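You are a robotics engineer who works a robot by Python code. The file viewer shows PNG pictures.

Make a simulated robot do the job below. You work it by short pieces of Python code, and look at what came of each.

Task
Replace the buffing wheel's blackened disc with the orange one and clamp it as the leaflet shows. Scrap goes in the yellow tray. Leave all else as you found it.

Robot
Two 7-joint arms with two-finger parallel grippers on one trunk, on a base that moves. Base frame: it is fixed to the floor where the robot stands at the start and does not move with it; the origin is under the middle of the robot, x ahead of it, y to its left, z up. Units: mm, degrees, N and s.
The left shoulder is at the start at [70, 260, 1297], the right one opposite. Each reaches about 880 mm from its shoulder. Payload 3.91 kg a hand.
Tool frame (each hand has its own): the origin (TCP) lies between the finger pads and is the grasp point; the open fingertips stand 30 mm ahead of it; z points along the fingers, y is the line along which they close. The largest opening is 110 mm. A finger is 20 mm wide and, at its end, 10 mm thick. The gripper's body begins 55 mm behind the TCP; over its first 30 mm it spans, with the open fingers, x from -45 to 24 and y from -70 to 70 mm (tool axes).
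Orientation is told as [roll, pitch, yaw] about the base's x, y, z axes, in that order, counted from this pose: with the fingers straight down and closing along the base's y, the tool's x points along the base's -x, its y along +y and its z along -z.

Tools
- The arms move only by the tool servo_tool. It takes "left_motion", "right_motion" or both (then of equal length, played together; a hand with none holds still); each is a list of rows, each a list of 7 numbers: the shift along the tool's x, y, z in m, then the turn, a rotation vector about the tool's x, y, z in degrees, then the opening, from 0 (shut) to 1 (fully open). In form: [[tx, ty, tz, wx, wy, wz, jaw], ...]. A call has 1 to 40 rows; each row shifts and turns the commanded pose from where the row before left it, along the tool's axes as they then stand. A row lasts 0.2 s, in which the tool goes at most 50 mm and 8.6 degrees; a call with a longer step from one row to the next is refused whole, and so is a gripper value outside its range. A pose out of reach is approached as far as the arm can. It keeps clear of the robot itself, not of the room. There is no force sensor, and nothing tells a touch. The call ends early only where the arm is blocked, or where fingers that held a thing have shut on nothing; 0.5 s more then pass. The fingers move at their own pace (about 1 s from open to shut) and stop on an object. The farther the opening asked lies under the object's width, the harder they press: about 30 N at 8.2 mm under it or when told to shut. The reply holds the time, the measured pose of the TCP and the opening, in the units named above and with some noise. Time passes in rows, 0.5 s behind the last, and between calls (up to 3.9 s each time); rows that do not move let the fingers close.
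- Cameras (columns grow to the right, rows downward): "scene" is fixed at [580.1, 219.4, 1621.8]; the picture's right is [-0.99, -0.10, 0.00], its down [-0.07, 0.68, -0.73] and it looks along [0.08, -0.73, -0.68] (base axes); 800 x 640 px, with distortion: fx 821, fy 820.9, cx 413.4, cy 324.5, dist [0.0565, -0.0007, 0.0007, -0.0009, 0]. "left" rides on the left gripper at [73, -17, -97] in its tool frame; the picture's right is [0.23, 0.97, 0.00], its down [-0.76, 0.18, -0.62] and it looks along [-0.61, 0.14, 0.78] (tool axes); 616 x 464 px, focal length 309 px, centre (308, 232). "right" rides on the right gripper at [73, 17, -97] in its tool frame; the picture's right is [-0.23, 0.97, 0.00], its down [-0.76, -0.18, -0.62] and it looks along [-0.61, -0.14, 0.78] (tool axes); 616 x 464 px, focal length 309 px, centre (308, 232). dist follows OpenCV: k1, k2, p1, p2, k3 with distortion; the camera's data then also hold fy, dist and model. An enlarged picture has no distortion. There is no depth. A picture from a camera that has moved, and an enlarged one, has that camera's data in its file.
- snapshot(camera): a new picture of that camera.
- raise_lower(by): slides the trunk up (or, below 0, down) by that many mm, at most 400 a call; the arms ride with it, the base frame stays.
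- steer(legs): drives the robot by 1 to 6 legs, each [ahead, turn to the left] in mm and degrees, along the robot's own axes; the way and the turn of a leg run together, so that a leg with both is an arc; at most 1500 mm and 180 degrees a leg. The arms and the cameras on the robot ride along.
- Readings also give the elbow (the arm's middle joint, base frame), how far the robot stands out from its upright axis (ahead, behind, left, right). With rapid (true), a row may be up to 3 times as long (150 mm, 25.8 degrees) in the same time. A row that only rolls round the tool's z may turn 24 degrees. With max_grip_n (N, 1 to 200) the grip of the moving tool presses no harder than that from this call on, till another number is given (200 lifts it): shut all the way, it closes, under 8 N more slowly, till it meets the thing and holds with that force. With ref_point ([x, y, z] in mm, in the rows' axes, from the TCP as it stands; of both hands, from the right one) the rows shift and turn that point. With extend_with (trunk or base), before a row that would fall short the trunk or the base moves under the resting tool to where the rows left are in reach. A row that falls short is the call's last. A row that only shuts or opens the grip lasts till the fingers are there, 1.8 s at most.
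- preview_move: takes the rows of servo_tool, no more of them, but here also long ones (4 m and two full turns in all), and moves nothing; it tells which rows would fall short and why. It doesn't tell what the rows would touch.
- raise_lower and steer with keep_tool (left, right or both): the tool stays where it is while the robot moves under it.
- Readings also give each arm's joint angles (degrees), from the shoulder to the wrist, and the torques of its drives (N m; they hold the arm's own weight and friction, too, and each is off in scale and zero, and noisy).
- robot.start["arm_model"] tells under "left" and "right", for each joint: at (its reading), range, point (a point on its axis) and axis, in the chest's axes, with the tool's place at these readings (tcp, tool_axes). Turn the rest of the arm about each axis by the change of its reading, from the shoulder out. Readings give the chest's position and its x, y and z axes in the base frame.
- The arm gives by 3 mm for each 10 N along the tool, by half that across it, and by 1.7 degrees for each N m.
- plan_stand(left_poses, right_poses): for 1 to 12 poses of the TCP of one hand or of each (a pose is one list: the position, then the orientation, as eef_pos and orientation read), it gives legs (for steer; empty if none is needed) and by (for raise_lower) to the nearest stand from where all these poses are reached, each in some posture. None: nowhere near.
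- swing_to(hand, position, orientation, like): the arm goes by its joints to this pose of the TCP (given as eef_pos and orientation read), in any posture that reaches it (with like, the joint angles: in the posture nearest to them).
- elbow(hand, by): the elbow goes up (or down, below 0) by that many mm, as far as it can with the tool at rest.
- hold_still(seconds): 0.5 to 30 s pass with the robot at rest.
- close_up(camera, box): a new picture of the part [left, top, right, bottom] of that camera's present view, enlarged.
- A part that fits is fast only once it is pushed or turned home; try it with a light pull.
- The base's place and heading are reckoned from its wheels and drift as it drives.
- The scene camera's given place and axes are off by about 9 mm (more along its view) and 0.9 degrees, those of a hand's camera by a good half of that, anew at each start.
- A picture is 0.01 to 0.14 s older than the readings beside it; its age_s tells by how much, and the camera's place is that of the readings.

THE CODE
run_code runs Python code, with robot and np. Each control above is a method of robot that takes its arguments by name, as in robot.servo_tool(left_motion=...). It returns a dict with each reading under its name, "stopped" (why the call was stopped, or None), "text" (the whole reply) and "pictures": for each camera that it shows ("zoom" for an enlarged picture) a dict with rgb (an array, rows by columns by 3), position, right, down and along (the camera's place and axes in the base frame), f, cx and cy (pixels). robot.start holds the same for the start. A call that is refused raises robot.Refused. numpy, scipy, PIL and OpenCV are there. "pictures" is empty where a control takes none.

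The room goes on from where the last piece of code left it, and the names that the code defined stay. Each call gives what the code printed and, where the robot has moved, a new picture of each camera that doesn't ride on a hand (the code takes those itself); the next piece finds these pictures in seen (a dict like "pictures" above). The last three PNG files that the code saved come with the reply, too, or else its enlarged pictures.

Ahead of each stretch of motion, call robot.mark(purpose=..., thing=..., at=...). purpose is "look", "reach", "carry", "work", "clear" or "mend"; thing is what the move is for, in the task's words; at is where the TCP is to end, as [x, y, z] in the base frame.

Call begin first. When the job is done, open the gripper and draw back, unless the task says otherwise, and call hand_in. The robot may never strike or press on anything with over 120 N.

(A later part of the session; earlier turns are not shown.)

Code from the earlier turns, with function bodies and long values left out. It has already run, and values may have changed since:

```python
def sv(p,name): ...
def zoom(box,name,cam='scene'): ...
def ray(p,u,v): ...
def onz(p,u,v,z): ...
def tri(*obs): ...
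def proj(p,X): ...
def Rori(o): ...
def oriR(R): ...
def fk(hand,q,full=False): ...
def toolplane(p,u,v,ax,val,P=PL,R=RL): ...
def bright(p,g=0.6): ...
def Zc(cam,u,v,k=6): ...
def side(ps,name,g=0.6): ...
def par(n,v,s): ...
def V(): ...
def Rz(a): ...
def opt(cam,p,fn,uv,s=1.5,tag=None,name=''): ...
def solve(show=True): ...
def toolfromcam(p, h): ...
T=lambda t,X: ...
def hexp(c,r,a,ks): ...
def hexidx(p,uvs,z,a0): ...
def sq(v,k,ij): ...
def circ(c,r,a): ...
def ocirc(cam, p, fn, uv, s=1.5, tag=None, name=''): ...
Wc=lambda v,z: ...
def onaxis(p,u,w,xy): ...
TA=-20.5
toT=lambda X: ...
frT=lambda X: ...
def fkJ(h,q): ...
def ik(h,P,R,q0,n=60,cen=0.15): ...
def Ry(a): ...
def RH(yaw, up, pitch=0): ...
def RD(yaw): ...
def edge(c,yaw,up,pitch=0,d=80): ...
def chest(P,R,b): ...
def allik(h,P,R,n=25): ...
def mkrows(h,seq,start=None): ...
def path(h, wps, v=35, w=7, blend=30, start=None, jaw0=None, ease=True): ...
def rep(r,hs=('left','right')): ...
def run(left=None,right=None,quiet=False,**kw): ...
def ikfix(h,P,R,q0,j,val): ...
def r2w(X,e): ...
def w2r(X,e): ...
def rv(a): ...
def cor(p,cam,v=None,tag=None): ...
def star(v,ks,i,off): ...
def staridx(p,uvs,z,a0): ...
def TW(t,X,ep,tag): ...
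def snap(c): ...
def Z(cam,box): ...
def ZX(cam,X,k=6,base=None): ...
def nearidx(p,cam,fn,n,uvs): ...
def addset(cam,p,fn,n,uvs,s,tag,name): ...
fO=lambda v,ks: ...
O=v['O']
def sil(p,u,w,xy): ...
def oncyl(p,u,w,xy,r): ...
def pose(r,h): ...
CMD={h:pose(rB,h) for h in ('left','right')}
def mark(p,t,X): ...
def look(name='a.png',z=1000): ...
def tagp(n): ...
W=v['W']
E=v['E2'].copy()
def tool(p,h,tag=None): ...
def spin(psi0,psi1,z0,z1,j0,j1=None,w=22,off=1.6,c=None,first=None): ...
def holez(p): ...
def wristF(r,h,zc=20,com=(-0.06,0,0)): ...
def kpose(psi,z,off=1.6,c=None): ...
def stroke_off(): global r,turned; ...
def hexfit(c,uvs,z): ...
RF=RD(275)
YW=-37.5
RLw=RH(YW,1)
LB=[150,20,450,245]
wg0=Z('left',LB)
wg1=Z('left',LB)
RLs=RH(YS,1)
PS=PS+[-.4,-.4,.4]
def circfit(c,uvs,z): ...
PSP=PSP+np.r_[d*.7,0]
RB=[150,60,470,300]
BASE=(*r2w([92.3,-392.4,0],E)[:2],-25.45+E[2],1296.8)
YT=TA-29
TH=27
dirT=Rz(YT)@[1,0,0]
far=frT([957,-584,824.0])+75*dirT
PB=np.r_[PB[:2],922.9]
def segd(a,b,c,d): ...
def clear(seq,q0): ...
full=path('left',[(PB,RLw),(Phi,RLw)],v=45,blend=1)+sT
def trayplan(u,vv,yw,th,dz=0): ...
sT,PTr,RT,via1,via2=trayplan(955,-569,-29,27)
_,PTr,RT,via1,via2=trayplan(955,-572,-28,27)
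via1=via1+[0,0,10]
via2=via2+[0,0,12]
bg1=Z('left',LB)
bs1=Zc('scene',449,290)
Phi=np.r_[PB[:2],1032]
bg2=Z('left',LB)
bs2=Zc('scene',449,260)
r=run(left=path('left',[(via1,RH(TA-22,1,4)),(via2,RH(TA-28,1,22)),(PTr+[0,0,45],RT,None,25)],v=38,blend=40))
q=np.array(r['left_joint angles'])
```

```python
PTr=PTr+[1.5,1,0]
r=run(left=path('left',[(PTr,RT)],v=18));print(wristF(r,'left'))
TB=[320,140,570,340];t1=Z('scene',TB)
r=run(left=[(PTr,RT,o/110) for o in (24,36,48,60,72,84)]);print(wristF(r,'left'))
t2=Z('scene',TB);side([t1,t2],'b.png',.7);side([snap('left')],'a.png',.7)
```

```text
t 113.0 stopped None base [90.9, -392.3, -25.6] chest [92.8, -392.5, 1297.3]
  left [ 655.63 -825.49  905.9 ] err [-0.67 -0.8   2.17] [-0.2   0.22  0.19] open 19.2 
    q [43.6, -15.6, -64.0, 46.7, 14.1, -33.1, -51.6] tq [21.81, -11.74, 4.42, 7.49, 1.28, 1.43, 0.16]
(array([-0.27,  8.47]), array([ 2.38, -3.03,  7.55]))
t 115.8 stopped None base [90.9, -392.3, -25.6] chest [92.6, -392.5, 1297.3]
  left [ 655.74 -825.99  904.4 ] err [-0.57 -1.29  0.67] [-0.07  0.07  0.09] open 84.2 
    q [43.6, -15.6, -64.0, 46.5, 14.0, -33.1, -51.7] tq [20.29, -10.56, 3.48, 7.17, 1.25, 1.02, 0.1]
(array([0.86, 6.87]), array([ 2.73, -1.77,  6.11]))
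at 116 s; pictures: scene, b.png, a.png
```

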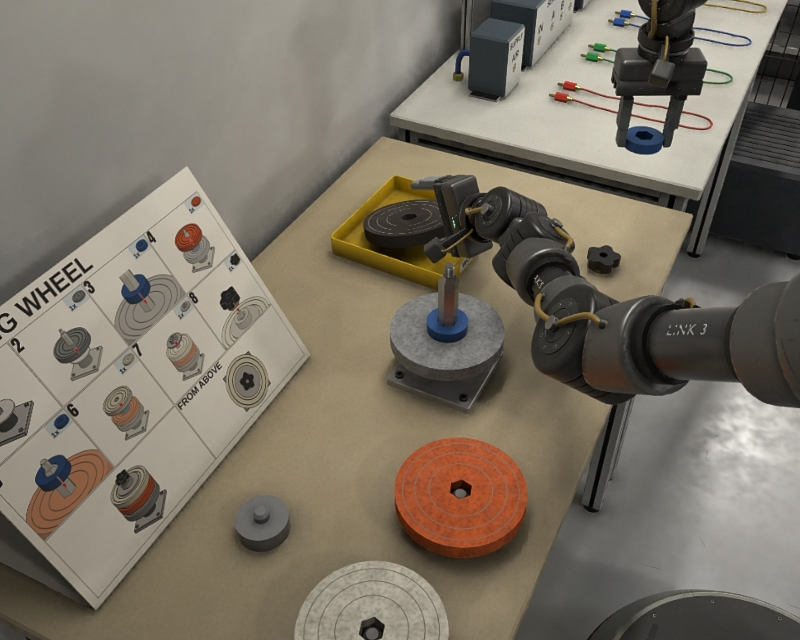

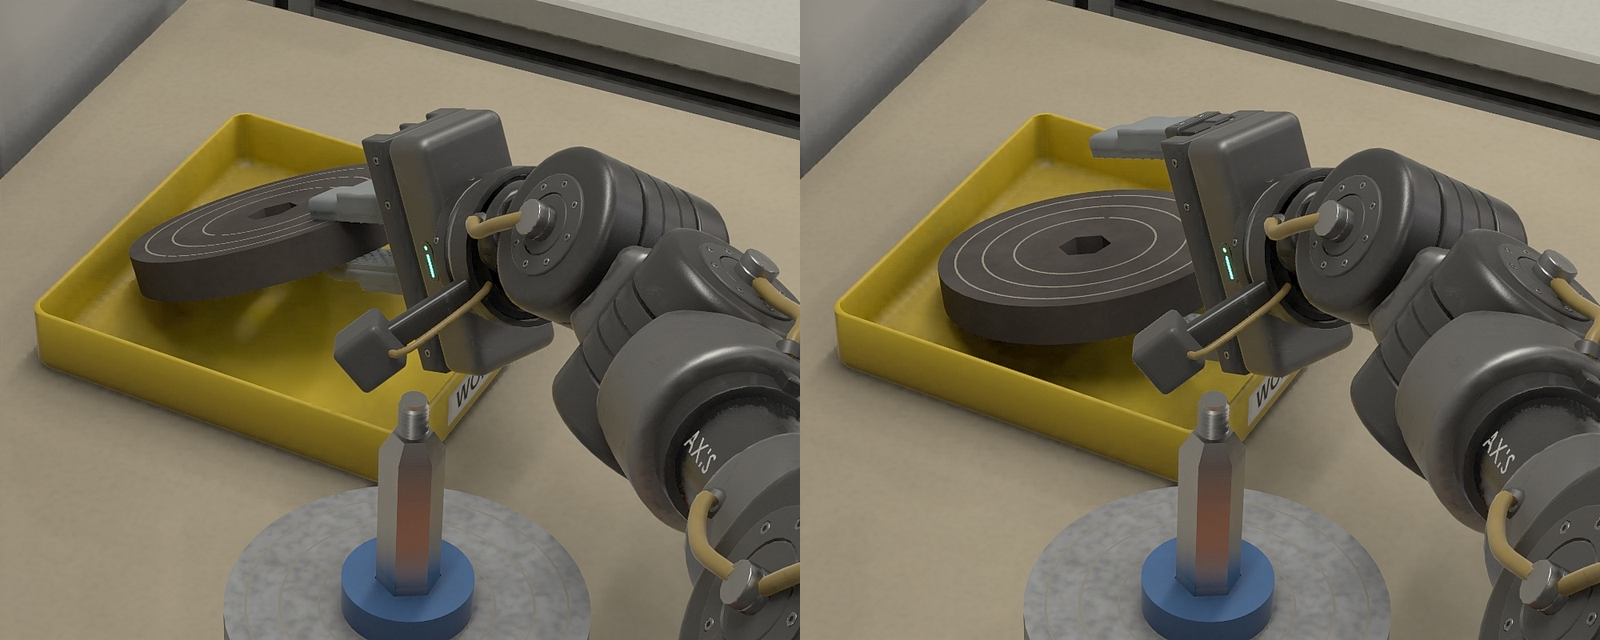

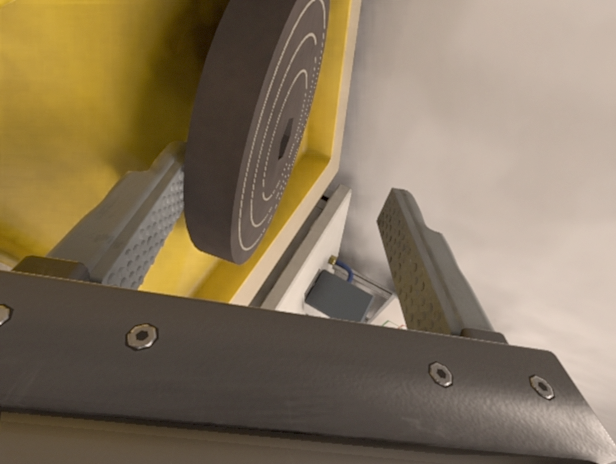

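```python
Pq=PTr-30*RT[:,2]-[0,0,2]
mark('clear','blackened disc',Pq)
r=run(left=path('left',[(Pq,RT)],v=16));print(wristF(r,'left'))
t3=Z('scene',TB);side([t3],'b.png',.7);side([snap('left')],'a.png',.7)
os0=ZX('scene',O,5);side([os0],'c.png',.8)
```

```text
t 117.1 stopped None base [90.9, -392.3, -25.6] chest [92.6, -392.5, 1297.3]
  left [ 638.2 -806.5  915.2] err [-0.39 -1.82 -0.15] [0.08 0.21 0.09] open 84.2 
    q [40.7, -11.0, -65.5, 59.4, 16.4, -40.3, -54.1] tq [19.56, -10.05, 4.15, 6.56, 1.16, 1.1, 0.13]
(array([0.88, 7.1 ]), array([ 2.82, -1.83,  6.32]))
at 117 s; pictures: scene, b.png, a.png, c.png
```

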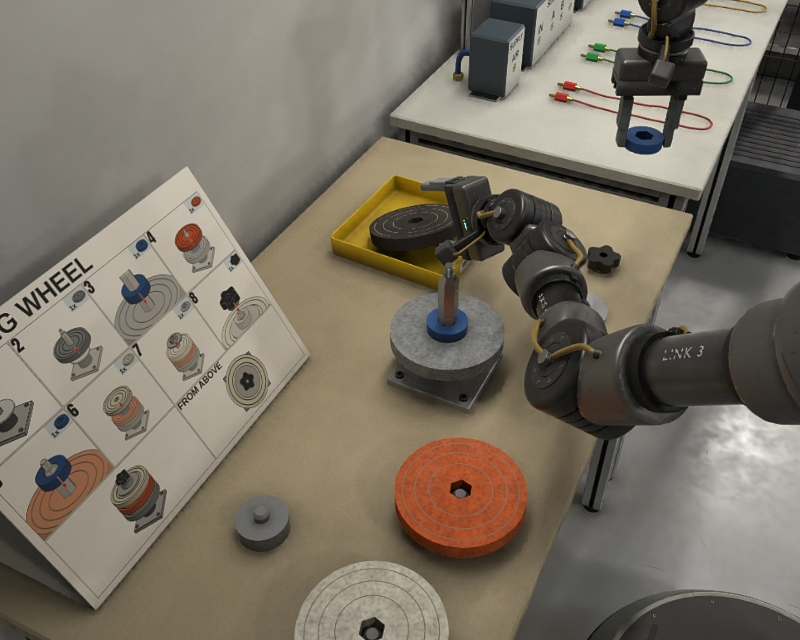

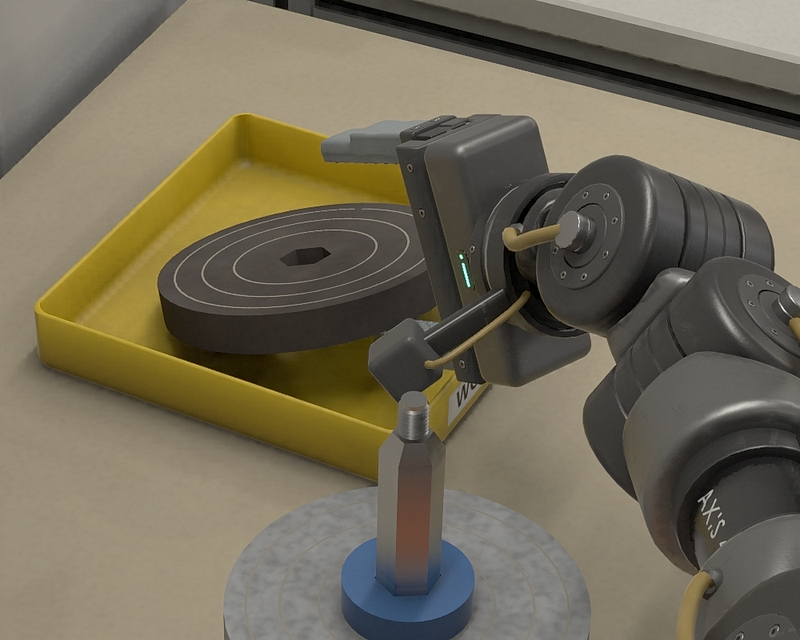

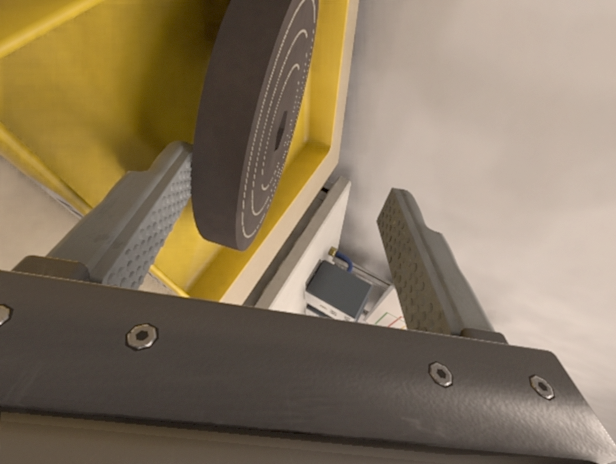

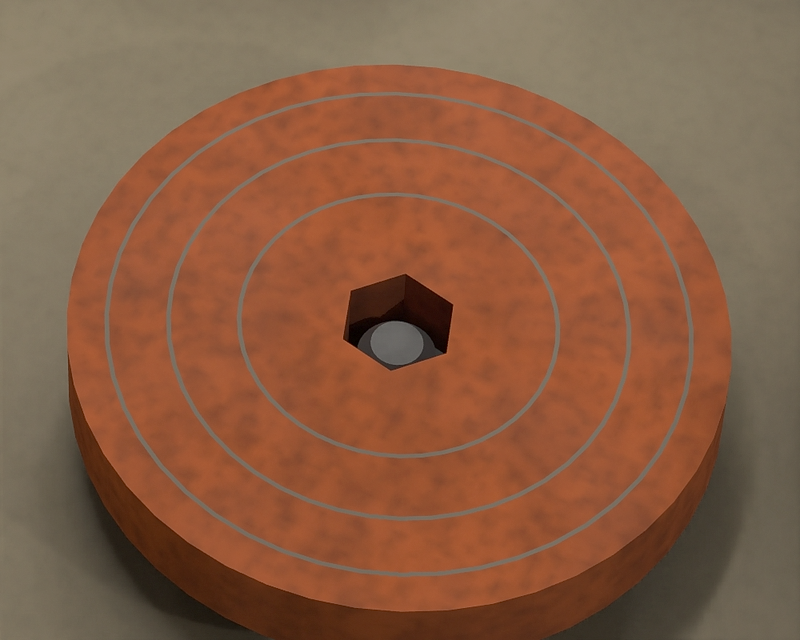

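```python
lt=snap('left');Pt,Rt=pose(r,'left')
hc,e=tri((cor(t3,'scene'),305,257),(cor(lt,'left'),281,131));print(toT(hc),e,Rt.T@(hc-Pt))
dirT=Rz(TA-28)@[1,0,0]
al=np.arcsin((hc[2]-823-19.2)/75);ne=hc-75*(dirT*np.cos(al)-np.array([0,0,np.sin(al)]))-20*(dirT*np.sin(al)+np.array([0,0,np.cos(al)]))
print(np.degrees(al),toT(ne),Rt.T@(ne-Pt))
cp=np.array([0,-42,15.])
C1=CMD['left'][0]+RT@cp;print(toT(C1))
for th,fw,hh in [(40,15,853),(43,15,853),(45,15,853),(45,10,857),(48,10,857)]:
    R2_=RH(TA-28,1,th);C2=C1+fw*dirT;C2[2]=hh;P2=C2-R2_@cp
    und=[P2+R2_@[10,-57,z] for z in (0,-50)];t_=(855-und[0][2])/(und[1][2]-und[0][2])
    print(th,fw,hh,'finger back at rim height',toT(und[0]+t_*(und[1]-und[0])),robot.preview_move(left_motion=mkrows('left',path('left',[(P2,R2_)],w=6)))['text'])
    clear([(P2,R2_,0)],r['left_joint angles'])
```

```text
[ 946.75 -565.91  865.  ] [1.2, 1.2] [  1.19 -10.5   89.38]
17.701730626622478 [ 878.3  -529.51  868.76] [  1.31 -42.6   18.71]
[ 874.92 -527.4   871.12]
40 15 853 finger back at rim height [ 870.15 -513.54  855.  ] every row is in reach
[ 902. -542.  895.] [ 47. -18. -57.  43.   0. -43. -49.] 0 cam 80 hand 84 fore 35 camz 950 123
43 15 853 finger back at rim height [ 871.55 -514.28  855.  ] every row is in reach
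[ 904. -543.  894.] [ 48. -19. -55.  40.  -3. -44. -49.] 0 cam 85 hand 89 fore 37 camz 954 128
45 15 853 finger back at rim height [ 872.36 -514.71  855.  ] every row is in reach
[ 905. -543.  893.] [ 50. -20. -53.  38.  -5. -44. -49.] 0 cam 88 hand 93 fore 40 camz 957 131
45 10 857 finger back at rim height [ 871.48 -514.24  855.  ] every row is in reach
[ 901. -541.  897.] [ 48. -19. -53.  42.  -5. -47. -49.] 0 cam 83 hand 91 fore 39 camz 961 126
48 10 857 finger back at rim height [ 872.21 -514.63  855.  ] every row is in reach
[ 902. -542.  896.] [ 50. -21. -50.  37.  -7. -48. -49.] 0 cam 89 hand 97 fore 44 camz 965 131
at 117 s; pictures: scene
```

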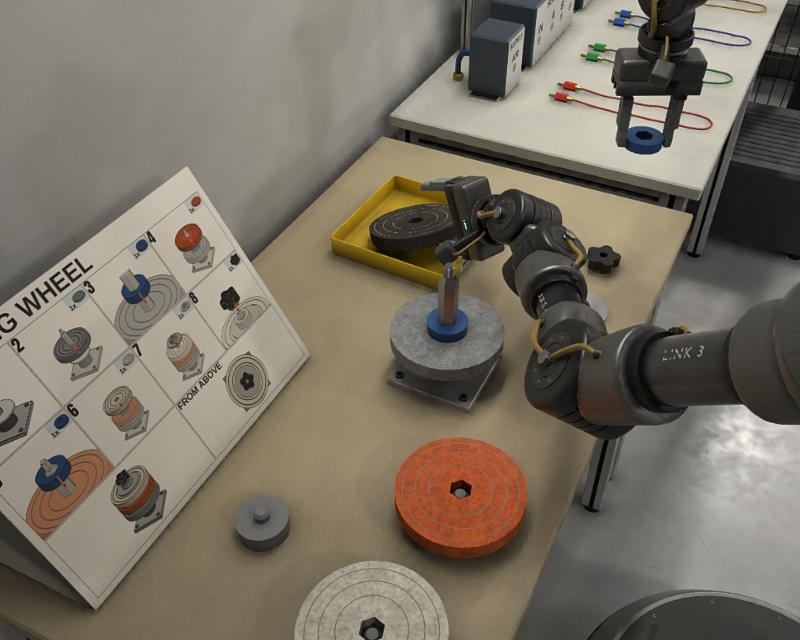

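```python
R2_=RH(TA-28,1,45);C2=C1+3*dirT;C2[2]=850;P2=C2-R2_@cp;P3=P2-30*R2_[:,2]
mark('clear','blackened disc',P3)
r=run(left=path('left',[(P2,R2_),(P3,R2_,None,22)],w=6,blend=2));print(wristF(r,'left'))
t3=Z('scene',TB);side([t3],'b.png',.7);side([snap('left')],'a.png',.7)
```

```text
t 118.9 stopped None base [90.9, -392.3, -25.6] chest [92.9, -392.5, 1296.2]
  left [ 636.16 -803.22  909.8 ] err [ 0.76 -2.16 -1.72] [ 0.07 -0.07  0.09] open 84.1 
    q [44.5, -14.0, -54.8, 57.0, -5.3, -56.0, -47.4] tq [20.48, -9.72, 4.0, 7.03, 0.95, 0.7, 0.05]
(array([1.33, 5.75]), array([ 3.7 , -2.15,  4.07]))
at 119 s; pictures: scene, b.png, a.png
```

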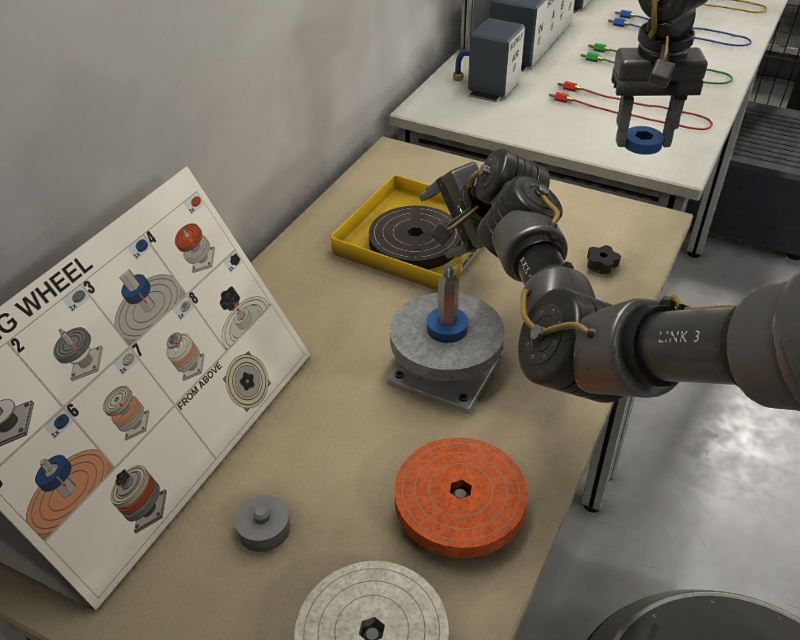

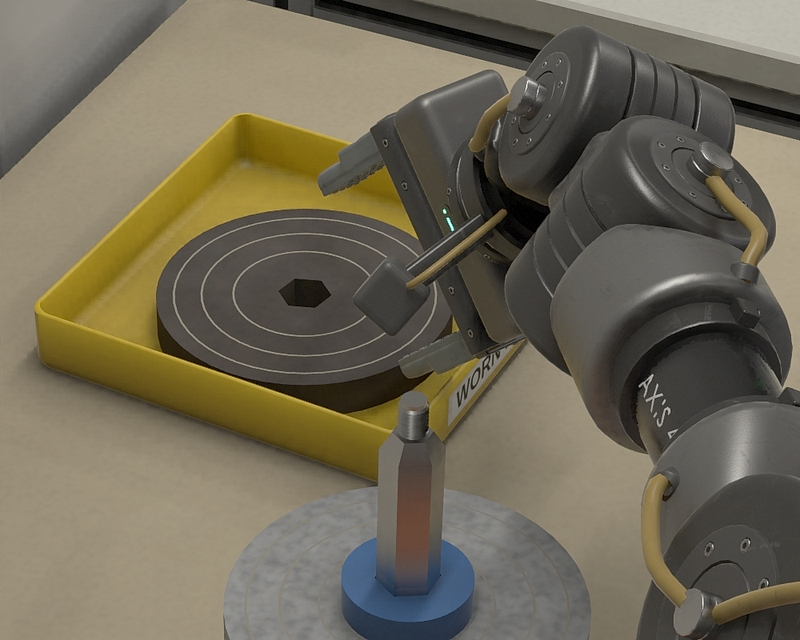

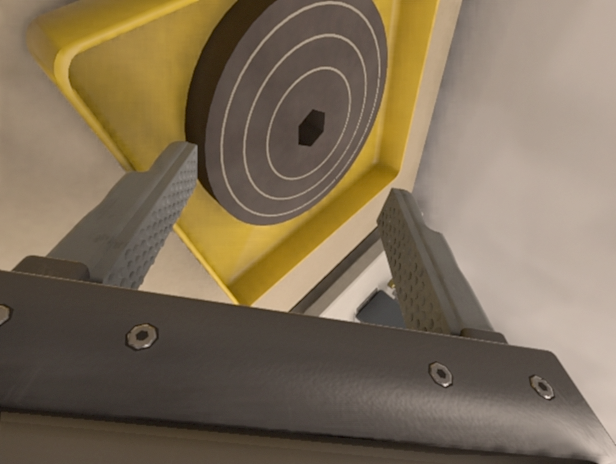

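```python
OH=hexfit(cor(os0,'scene'),[(406,273.5),(453.5,305),(447,353),(391,371),(343,339),(351,290.5)],861);print(OH,O)
YO=YW+(26.45-9.55);RLo=RH(YO,1)
PO,_=edge([*O[:2],851.3],YO,1,0,81);POp=PO-32*RLo[:,2]
P0=CMD['left'][0]
s=path('left',[(P0-25*dirT+[0,0,85],RH(TA-28,1,34),60),(frT([725,-455,1000]),RH(TA-22,1,12),25.5),(POp-14*RLo[:,2]+frT([0,-25,60]),RLo),(POp-8*RLo[:,2]+[0,0,4],RLo,None,25),(POp,RLo,None,12)],v=42,blend=40)
print(len(s),robot.preview_move(left_motion=mkrows('left',s))['text']);clear(s,r['left_joint angles'])
```

```text
(array([ 583.24, -351.38]), np.float64(13.59), np.float64(26.43), np.float64(0.12)) [ 583.37 -351.36  860.97]
20 every row is in reach
[ 872. -526.  927.] [ 44. -12. -57.  62.  -5. -58. -45.] 0 cam 52 hand 85 fore 44 camz 987 95
[ 864. -521.  957.] [ 45.  -9. -60.  71.  -3. -61. -44.] 0 cam 43 hand 88 fore 53 camz 1011 85
[ 848. -513.  987.] [ 45.  -5. -65.  80.   2. -64. -42.] 0 cam 34 hand 88 fore 67 camz 1032 68
[ 819. -499.  997.] [ 49.   0. -80.  89.  18. -67. -41.] 0 cam 23 hand 83 fore 82 camz 1032 55
[ 783. -482.  998.] [  58.    1. -104.   95.   46.  -72.  -42.] 0 cam 33 hand 79 fore 102 camz 1021 71
[ 747. -465.  999.] [  79.  -14. -147.   96.   83.  -89.  -30.] 0 cam 62 hand 80 fore 131 camz 1010 104
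[ 719. -440.  995.] [  89.  -17. -147.  108.   32. -100.   28.] 24 cam 92 hand 84 fore 160 camz 998 135
[ 697. -409.  987.] [  86.  -14. -145.  113.   10. -107.   44.] 0 cam 122 hand 87 fore 161 camz 987 165
[ 678. -376.  977.] [  81.   -9. -142.  116.   -5. -115.   54.] 0 cam 153 hand 97 fore 165 camz 975 196
[ 658. -342.  967.] [  75.   -5. -139.  119.  -15. -115.   59.] 48 cam 186 hand 114 fore 172 camz 963 229
[ 638. -309.  958.] [  69.   -2. -139.  122.  -20. -115.   63.] 100 cam 220 hand 136 fore 185 camz 951 264
[ 618. -276.  948.] [  64.    1. -141.  125.  -23. -115.   66.] 154 cam 252 hand 162 fore 200 camz 938 299
[ 598. -243.  938.] [  59.    4. -143.  127.  -24. -115.   69.] 211 cam 282 hand 191 fore 217 camz 926 334
[ 578. -210.  929.] [  53.    7. -145.  130.  -26. -115.   72.] 270 cam 311 hand 221 fore 242 camz 914 369
[ 559. -177.  919.] [  46.   11. -146.  132.  -28. -115.   75.] 329 cam 340 hand 253 fore 278 camz 901 405
[ 547. -152.  904.] [  42.   14. -146.  131.  -30. -115.   79.] 359 cam 359 hand 274 fore 311 camz 884 429
[ 545. -138.  886.] [  41.   16. -147.  127.  -31. -115.   83.] 340 cam 367 hand 283 fore 322 camz 866 438
[ 548. -130.  867.] [  42.   15. -147.  121.  -30. -115.   87.] 300 cam 370 hand 287 fore 314 camz 847 442
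[ 552. -125.  853.] [  43.   14. -147.  116.  -30. -115.   90.] 265 cam 370 hand 288 fore 306 camz 833 441
[ 556. -125.  851.] [  44.   14. -147.  114.  -29. -115.   90.] 253 cam 366 hand 285 fore 303 camz 831 438
at 119 s; pictures: scene
```

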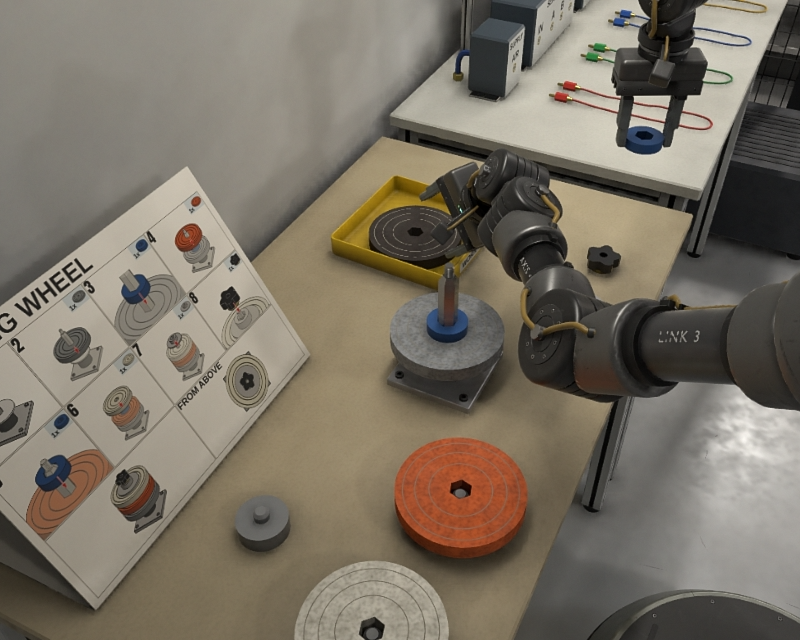

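```python
s=path('left',[(P0-10*dirT+[0,0,95],RH(TA-28,1,27),60),(frT([735,-468,1012]),RH(TA-22,1,6),25.5),(POp-14*RLo[:,2]+frT([0,-25,60]),RLo),(POp-8*RLo[:,2]+[0,0,4],RLo,None,25),(POp,RLo,None,12)],v=42,blend=40)
pv=robot.preview_move(left_motion=mkrows('left',s))['text'];print(pv);assert pv.startswith('every')
mark('reach','orange disc',PO)
r=run(left=s);print(wristF(r,'left'))
og0=Z('left',LB);side([og0,snap('left')],'a.png',.7);os1=Zc('scene',500,505,4);side([os1],'b.png',.7)
```

```text
every row is in reach
t 123.1 stopped None base [90.9, -392.3, -25.6] chest [91.8, -392.7, 1296.8]
  left [ 478.42 -311.89  852.3 ] err [ 0.82 -0.29  1.  ] [-0.13 -0.06  0.19] open 25.2 
    q [-24.0, 24.3, -56.1, 106.3, 66.0, 13.9, -78.0] tq [-2.52, 1.59, 0.0, 7.11, 0.45, 1.23, 0.06]
(array([0.35, 6.06]), array([0.11, 0.34, 6.06]))
at 123 s; pictures: scene, a.png, b.png
```

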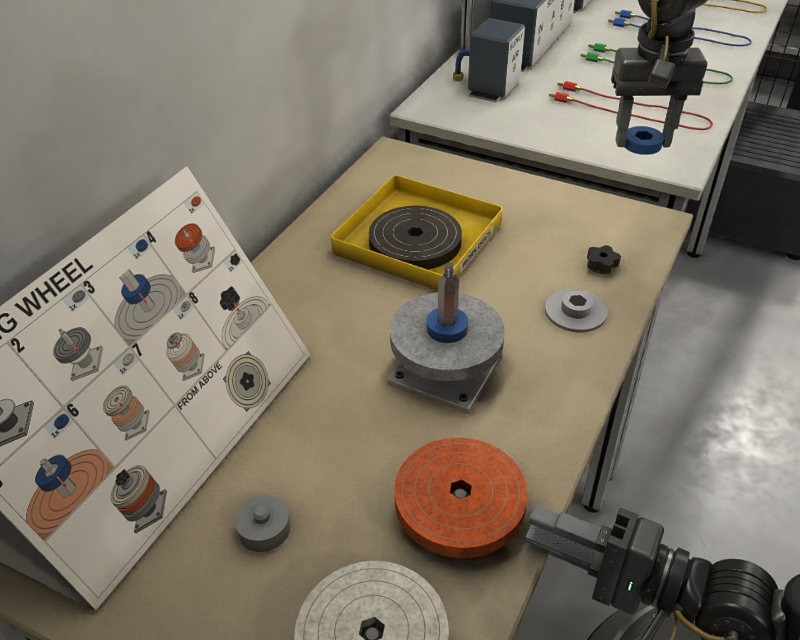

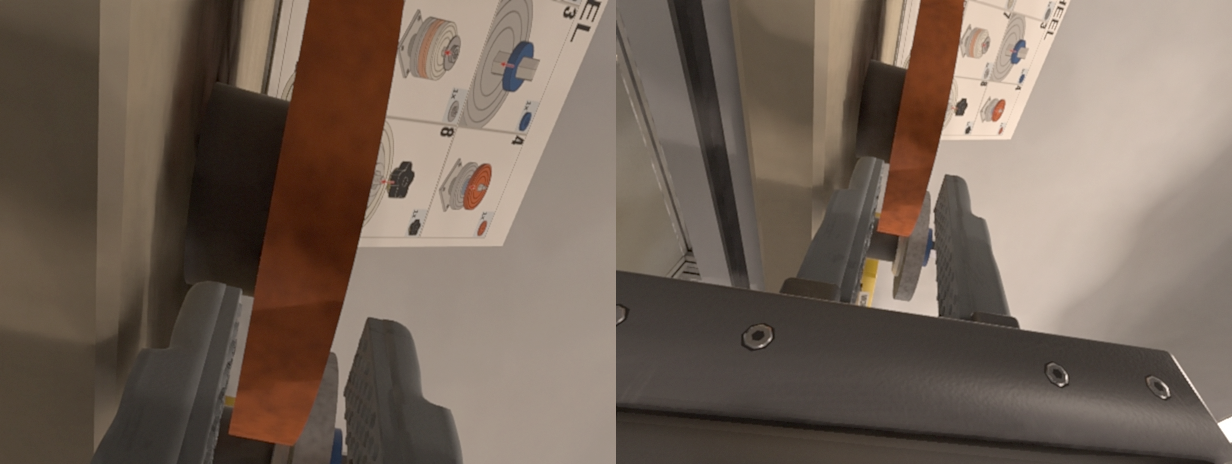

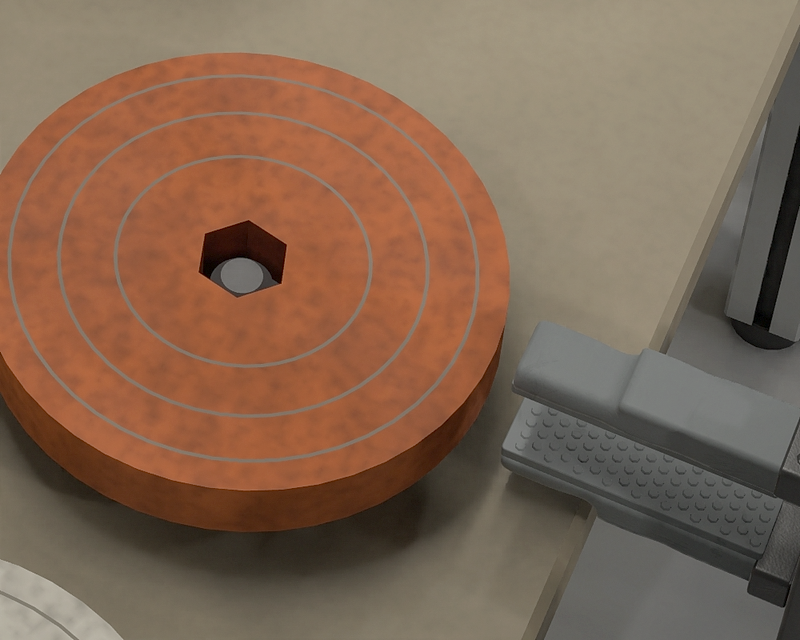

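```python
PO=PO-[0,0,.5]
r=run(left=path('left',[(PO,RLo)],v=14)+[(PO,RLo,0)]);print(wristF(r,'left'))
assert 17<r['left_opening']<22
PA=np.r_[PB[:2],1022]
s=path('left',[(PO+[0,0,35],RLo,None,18),(np.r_[PO[:2]*.55+PA[:2]*.45,1035],RH(-29,1)),(PA+[0,0,6],RLw),(PA,RLw,None,15)],v=36,blend=25)
pv=robot.preview_move(left_motion=mkrows('left',s))['text'];print(pv);assert pv.startswith('every')
mark('carry','orange disc',PB)
r=run(left=s);print(wristF(r,'left'))
og1=Z('left',LB);side([og1,bg2],'a.png',.7);os2=Zc('scene',449,260);side([os2,bs2],'b.png',.7)
```

```text
t 125.0 stopped None base [90.9, -392.3, -25.6] chest [91.4, -392.7, 1296.8]
  left [ 508.97 -324.12  852.  ] err [ 1.42 -1.27  1.2 ] [ 0.06 -0.13  0.19] open 19.3 
    q [-20.4, 23.9, -54.5, 105.2, 63.8, 10.5, -77.7] tq [-1.65, 1.49, 0.2, 6.2, 0.4, 0.79, 0.05]
(array([0.57, 3.98]), array([0.19, 0.54, 3.98]))
every row is in reach
t 128.0 stopped None base [90.9, -392.3, -25.6] chest [91.8, -392.7, 1296.6]
  left [ 552.25 -529.32 1024.1 ] err [-0.01 -0.96  2.1 ] [ 0.22 -0.04  0.09] open 19.3 
    q [2.5, 11.2, -59.5, 124.3, 52.0, -23.0, -105.1] tq [6.71, -3.56, 2.0, 8.03, -0.59, 1.9, 0.06]
(array([0.25, 9.3 ]), array([0.17, 0.15, 9.3 ]))
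at 128 s; pictures: scene, a.png, b.png
```

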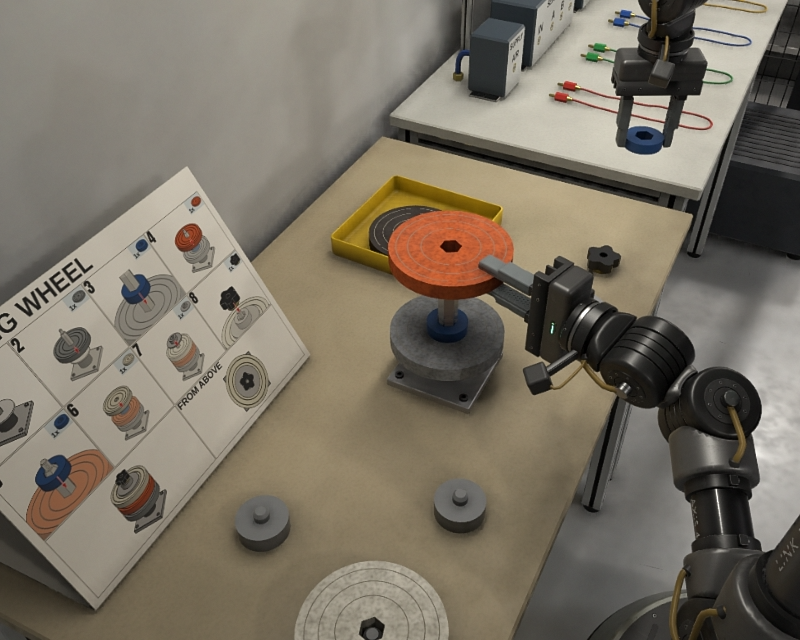

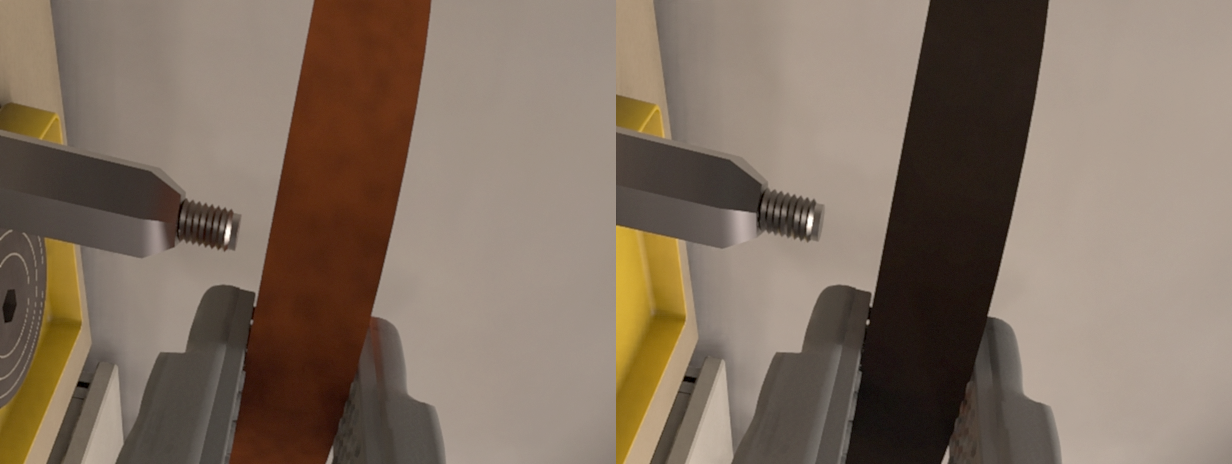

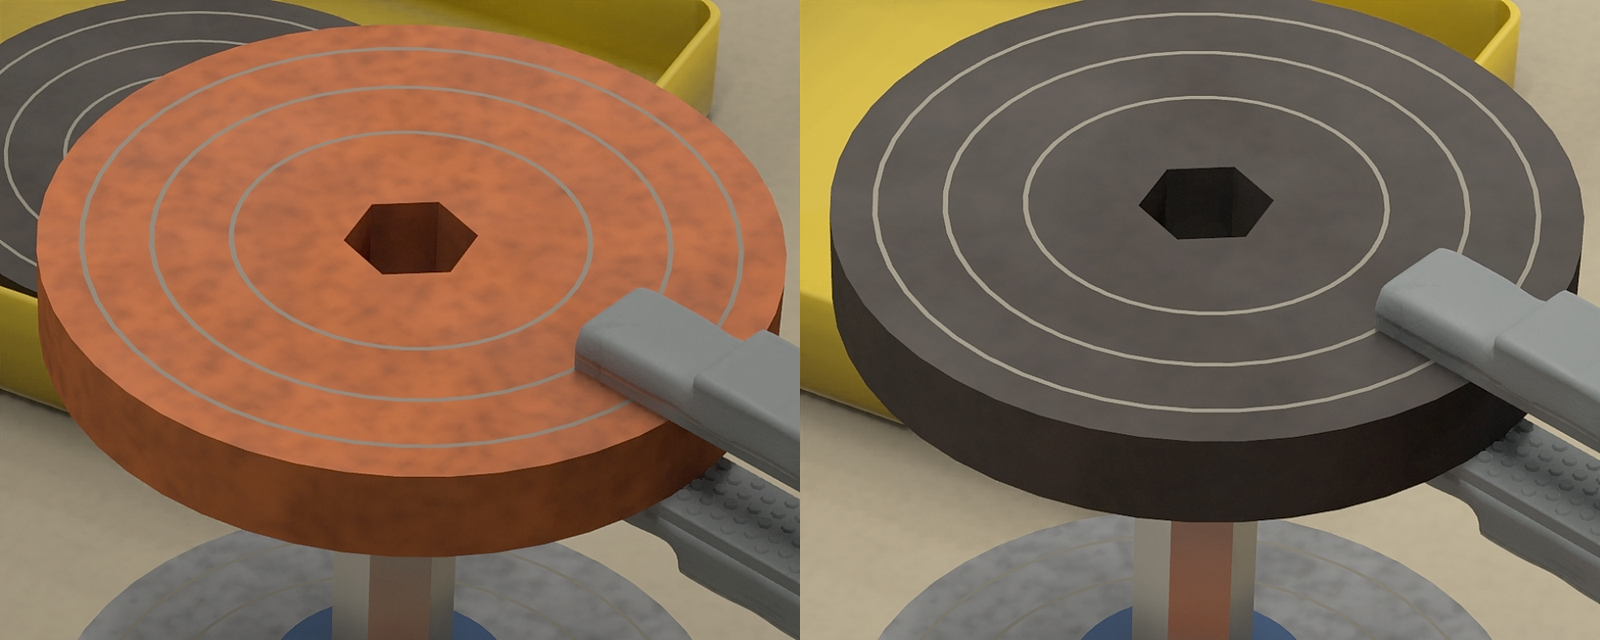

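```python
def tcpz(p,uv):
    c=cor(p,'left');Pt,Rt=tool(p,'left');hc=(Pt+81*Rt[:,2])[:2];s_=sil(c,*uv,hc);return round(Pt[2]-s_[1]+1003.4,2),s_[0]
zo=tcpz(og1,(237.5,232));zb=tcpz(bg2,(821-616,222));zw_=tcpz(wg1,(829-616,228));print(zo,zb,zw_,tcpz(wg0,(457,279)))
ho=hexfit(cor(os2,'scene'),[(344,240),(372,205),(439,202),(478,236),(452,272),(382,274.5)],zo[0]+10)
hb=hexfit(cor(bs2,'scene'),[(u-800,w) for u,w in [(1139,205),(1167,169),(1234,167),(1274,201),(1247,237),(1178,239.5)]],zb[0]+10)
print(ho,hb,W)
```

```text
(np.float64(1022.2), 0.44) (np.float64(1031.01), 0.97) (np.float64(1028.23), 0.04) (np.float64(957.79), 1.19)
(array([ 615.55, -577.26]), np.float64(13.54), np.float64(9.44), np.float64(0.29)) (array([ 616.74, -577.03]), np.float64(13.58), np.float64(9.43), np.float64(0.2)) [ 616.52 -577.67]
at 128 s; pictures: none, as the robot has not moved
```

```python
PA2=np.r_[PA[:2]+[1.0,-.2],993]
r=run(left=path('left',[(np.r_[PA2[:2],1015],RLw),(PA2,RLw)],v=12,blend=3));print(wristF(r,'left'))
og2=Z('left',LB);side([og2],'a.png',.7);os3=Zc('scene',449,290);side([os3],'b.png',.7)
```

```text
t 129.4 stopped None base [90.9, -392.3, -25.6] chest [91.7, -392.8, 1296.6]
  left [ 552.54 -528.51  992.3 ] err [-0.72  0.05 -0.7 ] [ 0.22 -0.04  0.09] open 19.3 
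    q [1.8, 12.7, -59.8, 119.4, 50.5, -18.8, -99.7] tq [7.33, -3.19, 2.0, 8.07, -0.43, 1.77, 0.17]
(array([-0.11,  8.57]), array([-0.06, -0.14,  8.57]))
at 129 s; pictures: scene, a.png, b.png
```

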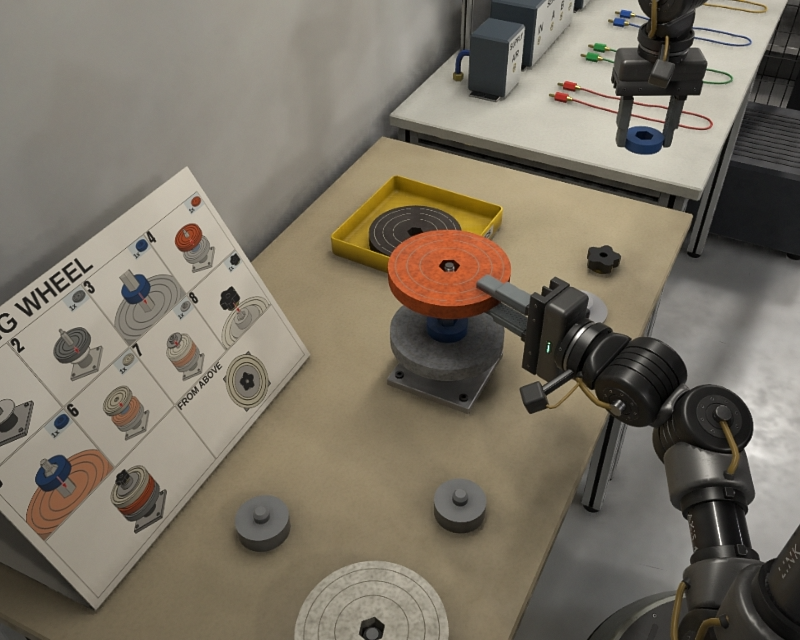

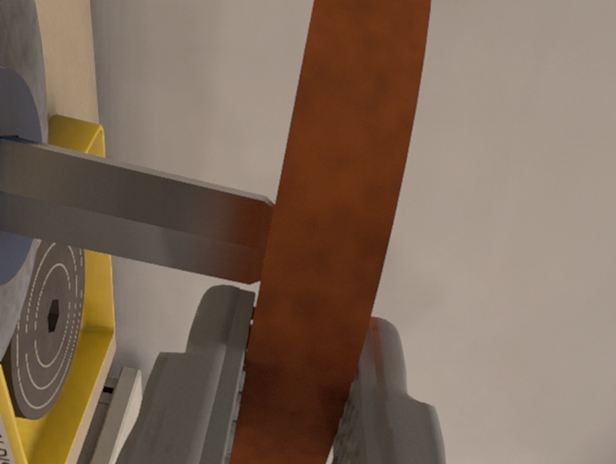

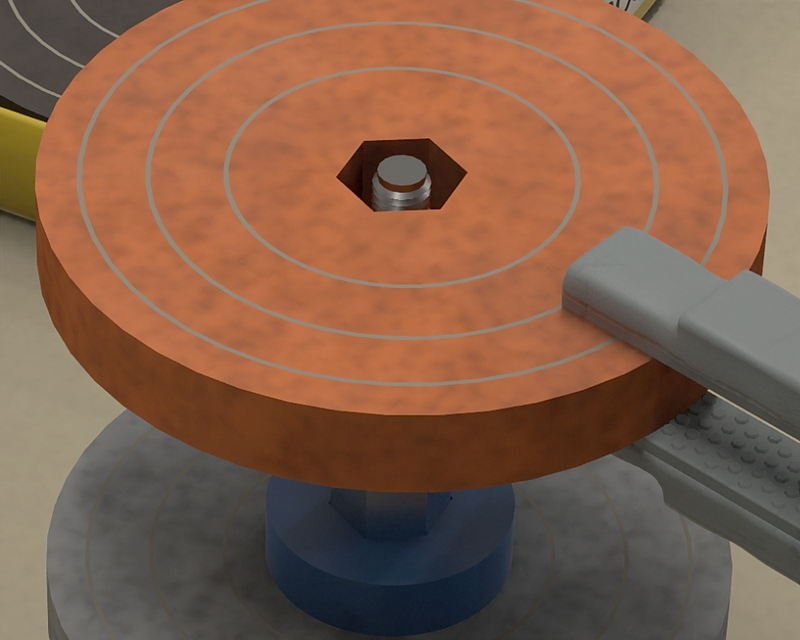

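```python
r=run(left=path('left',[(np.r_[PA2[:2],978],RLw)],v=8));f=wristF(r,'left');print(f)
assert f[1][2]>5.5
PO2=np.r_[PA2[:2],922.6]
r=run(left=path('left',[(PO2,RLw)],v=14));print(wristF(r,'left'))
og3=Z('left',LB);side([og3,bg1],'a.png',.7);os4=Zc('scene',449,290);side([os4,bs1],'b.png',.7)
```

```text
t 130.7 stopped None base [90.9, -392.3, -25.6] chest [91.6, -392.8, 1296.6]
  left [ 553.55 -529.2   979.3 ] err [ 0.29 -0.64  1.3 ] [0.14 0.02 0.09] open 19.3 
    q [1.5, 13.0, -59.9, 116.9, 49.9, -16.7, -97.3] tq [6.94, -2.76, 1.85, 7.67, -0.27, 1.94, 0.08]
(array([0.21, 9.29]), array([0.14, 0.15, 9.29]))
t 132.3 stopped None base [90.9, -392.3, -25.6] chest [91.7, -392.7, 1297.1]
  left [ 552.54 -528.71  922.6 ] err [-0.72 -0.15  0.  ] [ 0.16 -0.12  0.09] open 19.3 
    q [0.9, 13.7, -60.9, 106.2, 49.0, -8.6, -88.7] tq [6.23, -2.78, 2.36, 7.78, 0.0, 1.51, 0.07]
(array([-0.16,  7.19]), array([-0.11, -0.14,  7.19]))
at 132 s; pictures: scene, a.png, b.png
```

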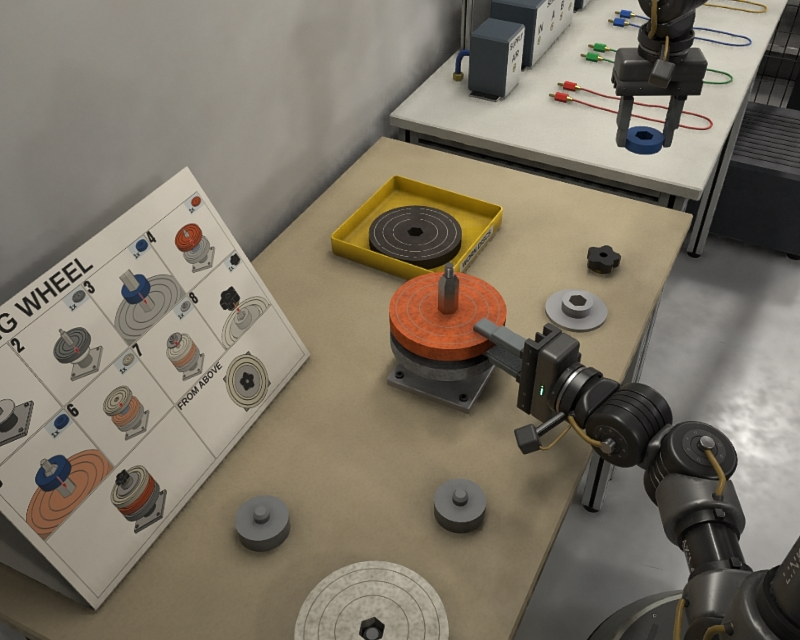

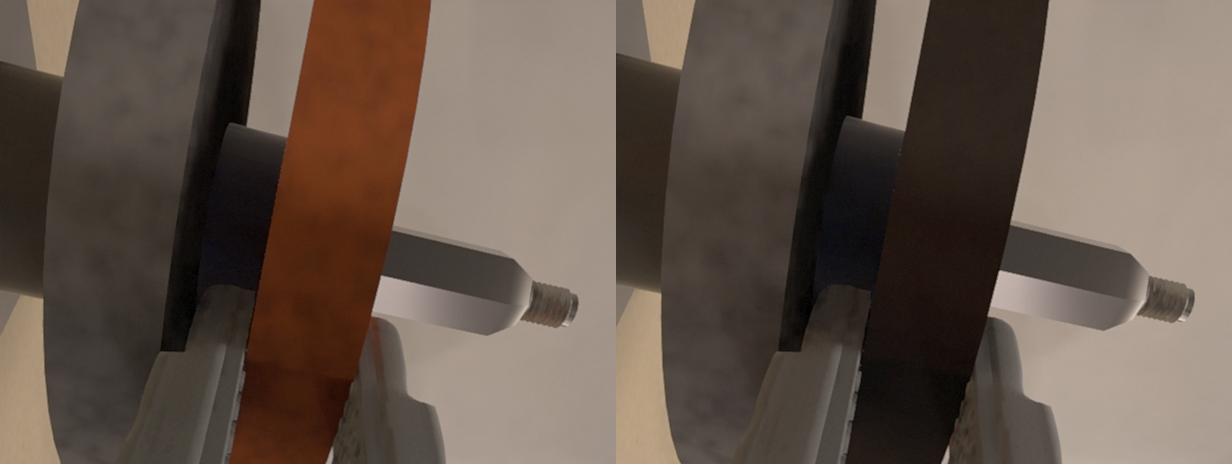

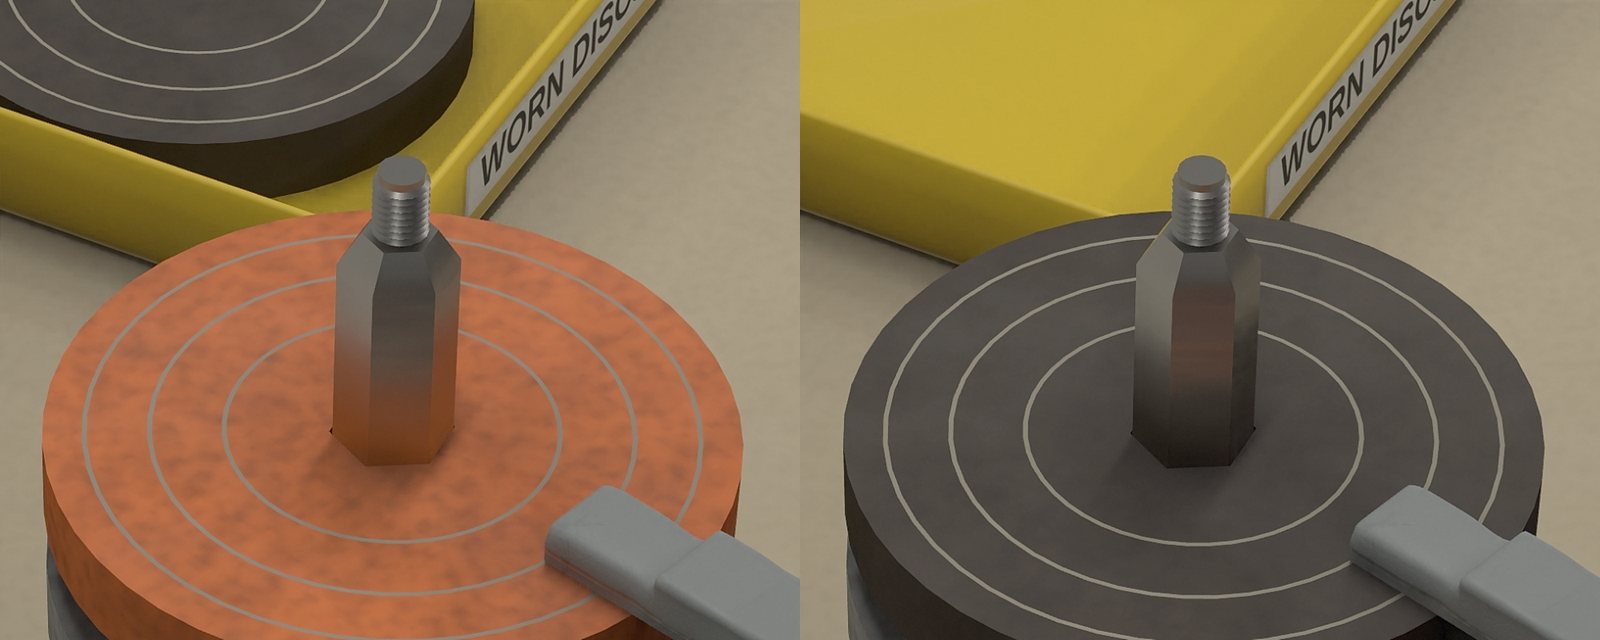

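```python
mark('clear','orange disc',PO2-40*RLw[:,2])
r=run(left=[(PO2,RLw,26/110)]);print(wristF(r,'left'));assert r['left_opening']>23
PSp=PS-32*RLs[:,2]
sl=path('left',[(PO2-42*RLw[:,2]+[0,0,.4],RLw,None,18),(PSp-12*RLs[:,2]+frT([0,-45,55]),RLs),(PSp-8*RLs[:,2]+[0,0,4],RLs,None,25),(PSp,RLs,None,12)],v=40,blend=12)
sr=path('right',[(PSP+[0,0,92],RF),(PSP+[0,0,78],RF,None,14)],v=34,blend=12)
mark('carry','blue spacer of the buffing wheel',PSP)
r=run(left=sl,right=[(*CMD['right'],0)]*max(0,len(sl)-len(sr))+sr)
sp3=Z('right',RB);wg4=Z('left',LB);side([sp3,wg4],'a.png',.7);ss=Zc('scene',449,290);side([ss],'b.png',.7)
```

```text
t 132.9 stopped None base [90.9, -392.3, -25.6] chest [91.7, -392.9, 1297.1]
  left [ 552.64 -529.01  922.3 ] err [-0.61 -0.45 -0.3 ] [ 0.16 -0.12  0.09] open 26.2 
    q [0.9, 13.7, -60.8, 106.2, 49.0, -8.6, -88.7] tq [6.53, -2.82, 1.88, 7.72, 0.06, 1.5, 0.08]
(array([0.05, 7.15]), array([0.02, 0.03, 7.15]))
t 136.6 stopped None base [90.9, -392.3, -25.6] chest [92.7, -392.2, 1297.1]
  left [ 552.11 -137.09  850.6 ] err [-0.41  0.26 -0.8 ] [ 0.28 -0.11 -0.31] open 26.2 
    q [-30.4, 44.8, -44.6, 100.8, 66.8, 14.1, -50.8] tq [-3.19, 9.91, 2.49, 5.72, 1.33, 0.92, 0.01]
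  right [ 618.23 -577.32 1043.4 ] err [1.75 0.37 0.6 ] [0.09 0.11 0.19] open 52.6 
    q [103.8, -10.9, -114.3, 70.8, -68.6, 21.6, -126.9] tq [23.45, 2.74, 4.99, -2.19, 0.06, -0.13, 0.08]
at 137 s; pictures: scene, a.png, b.png
```

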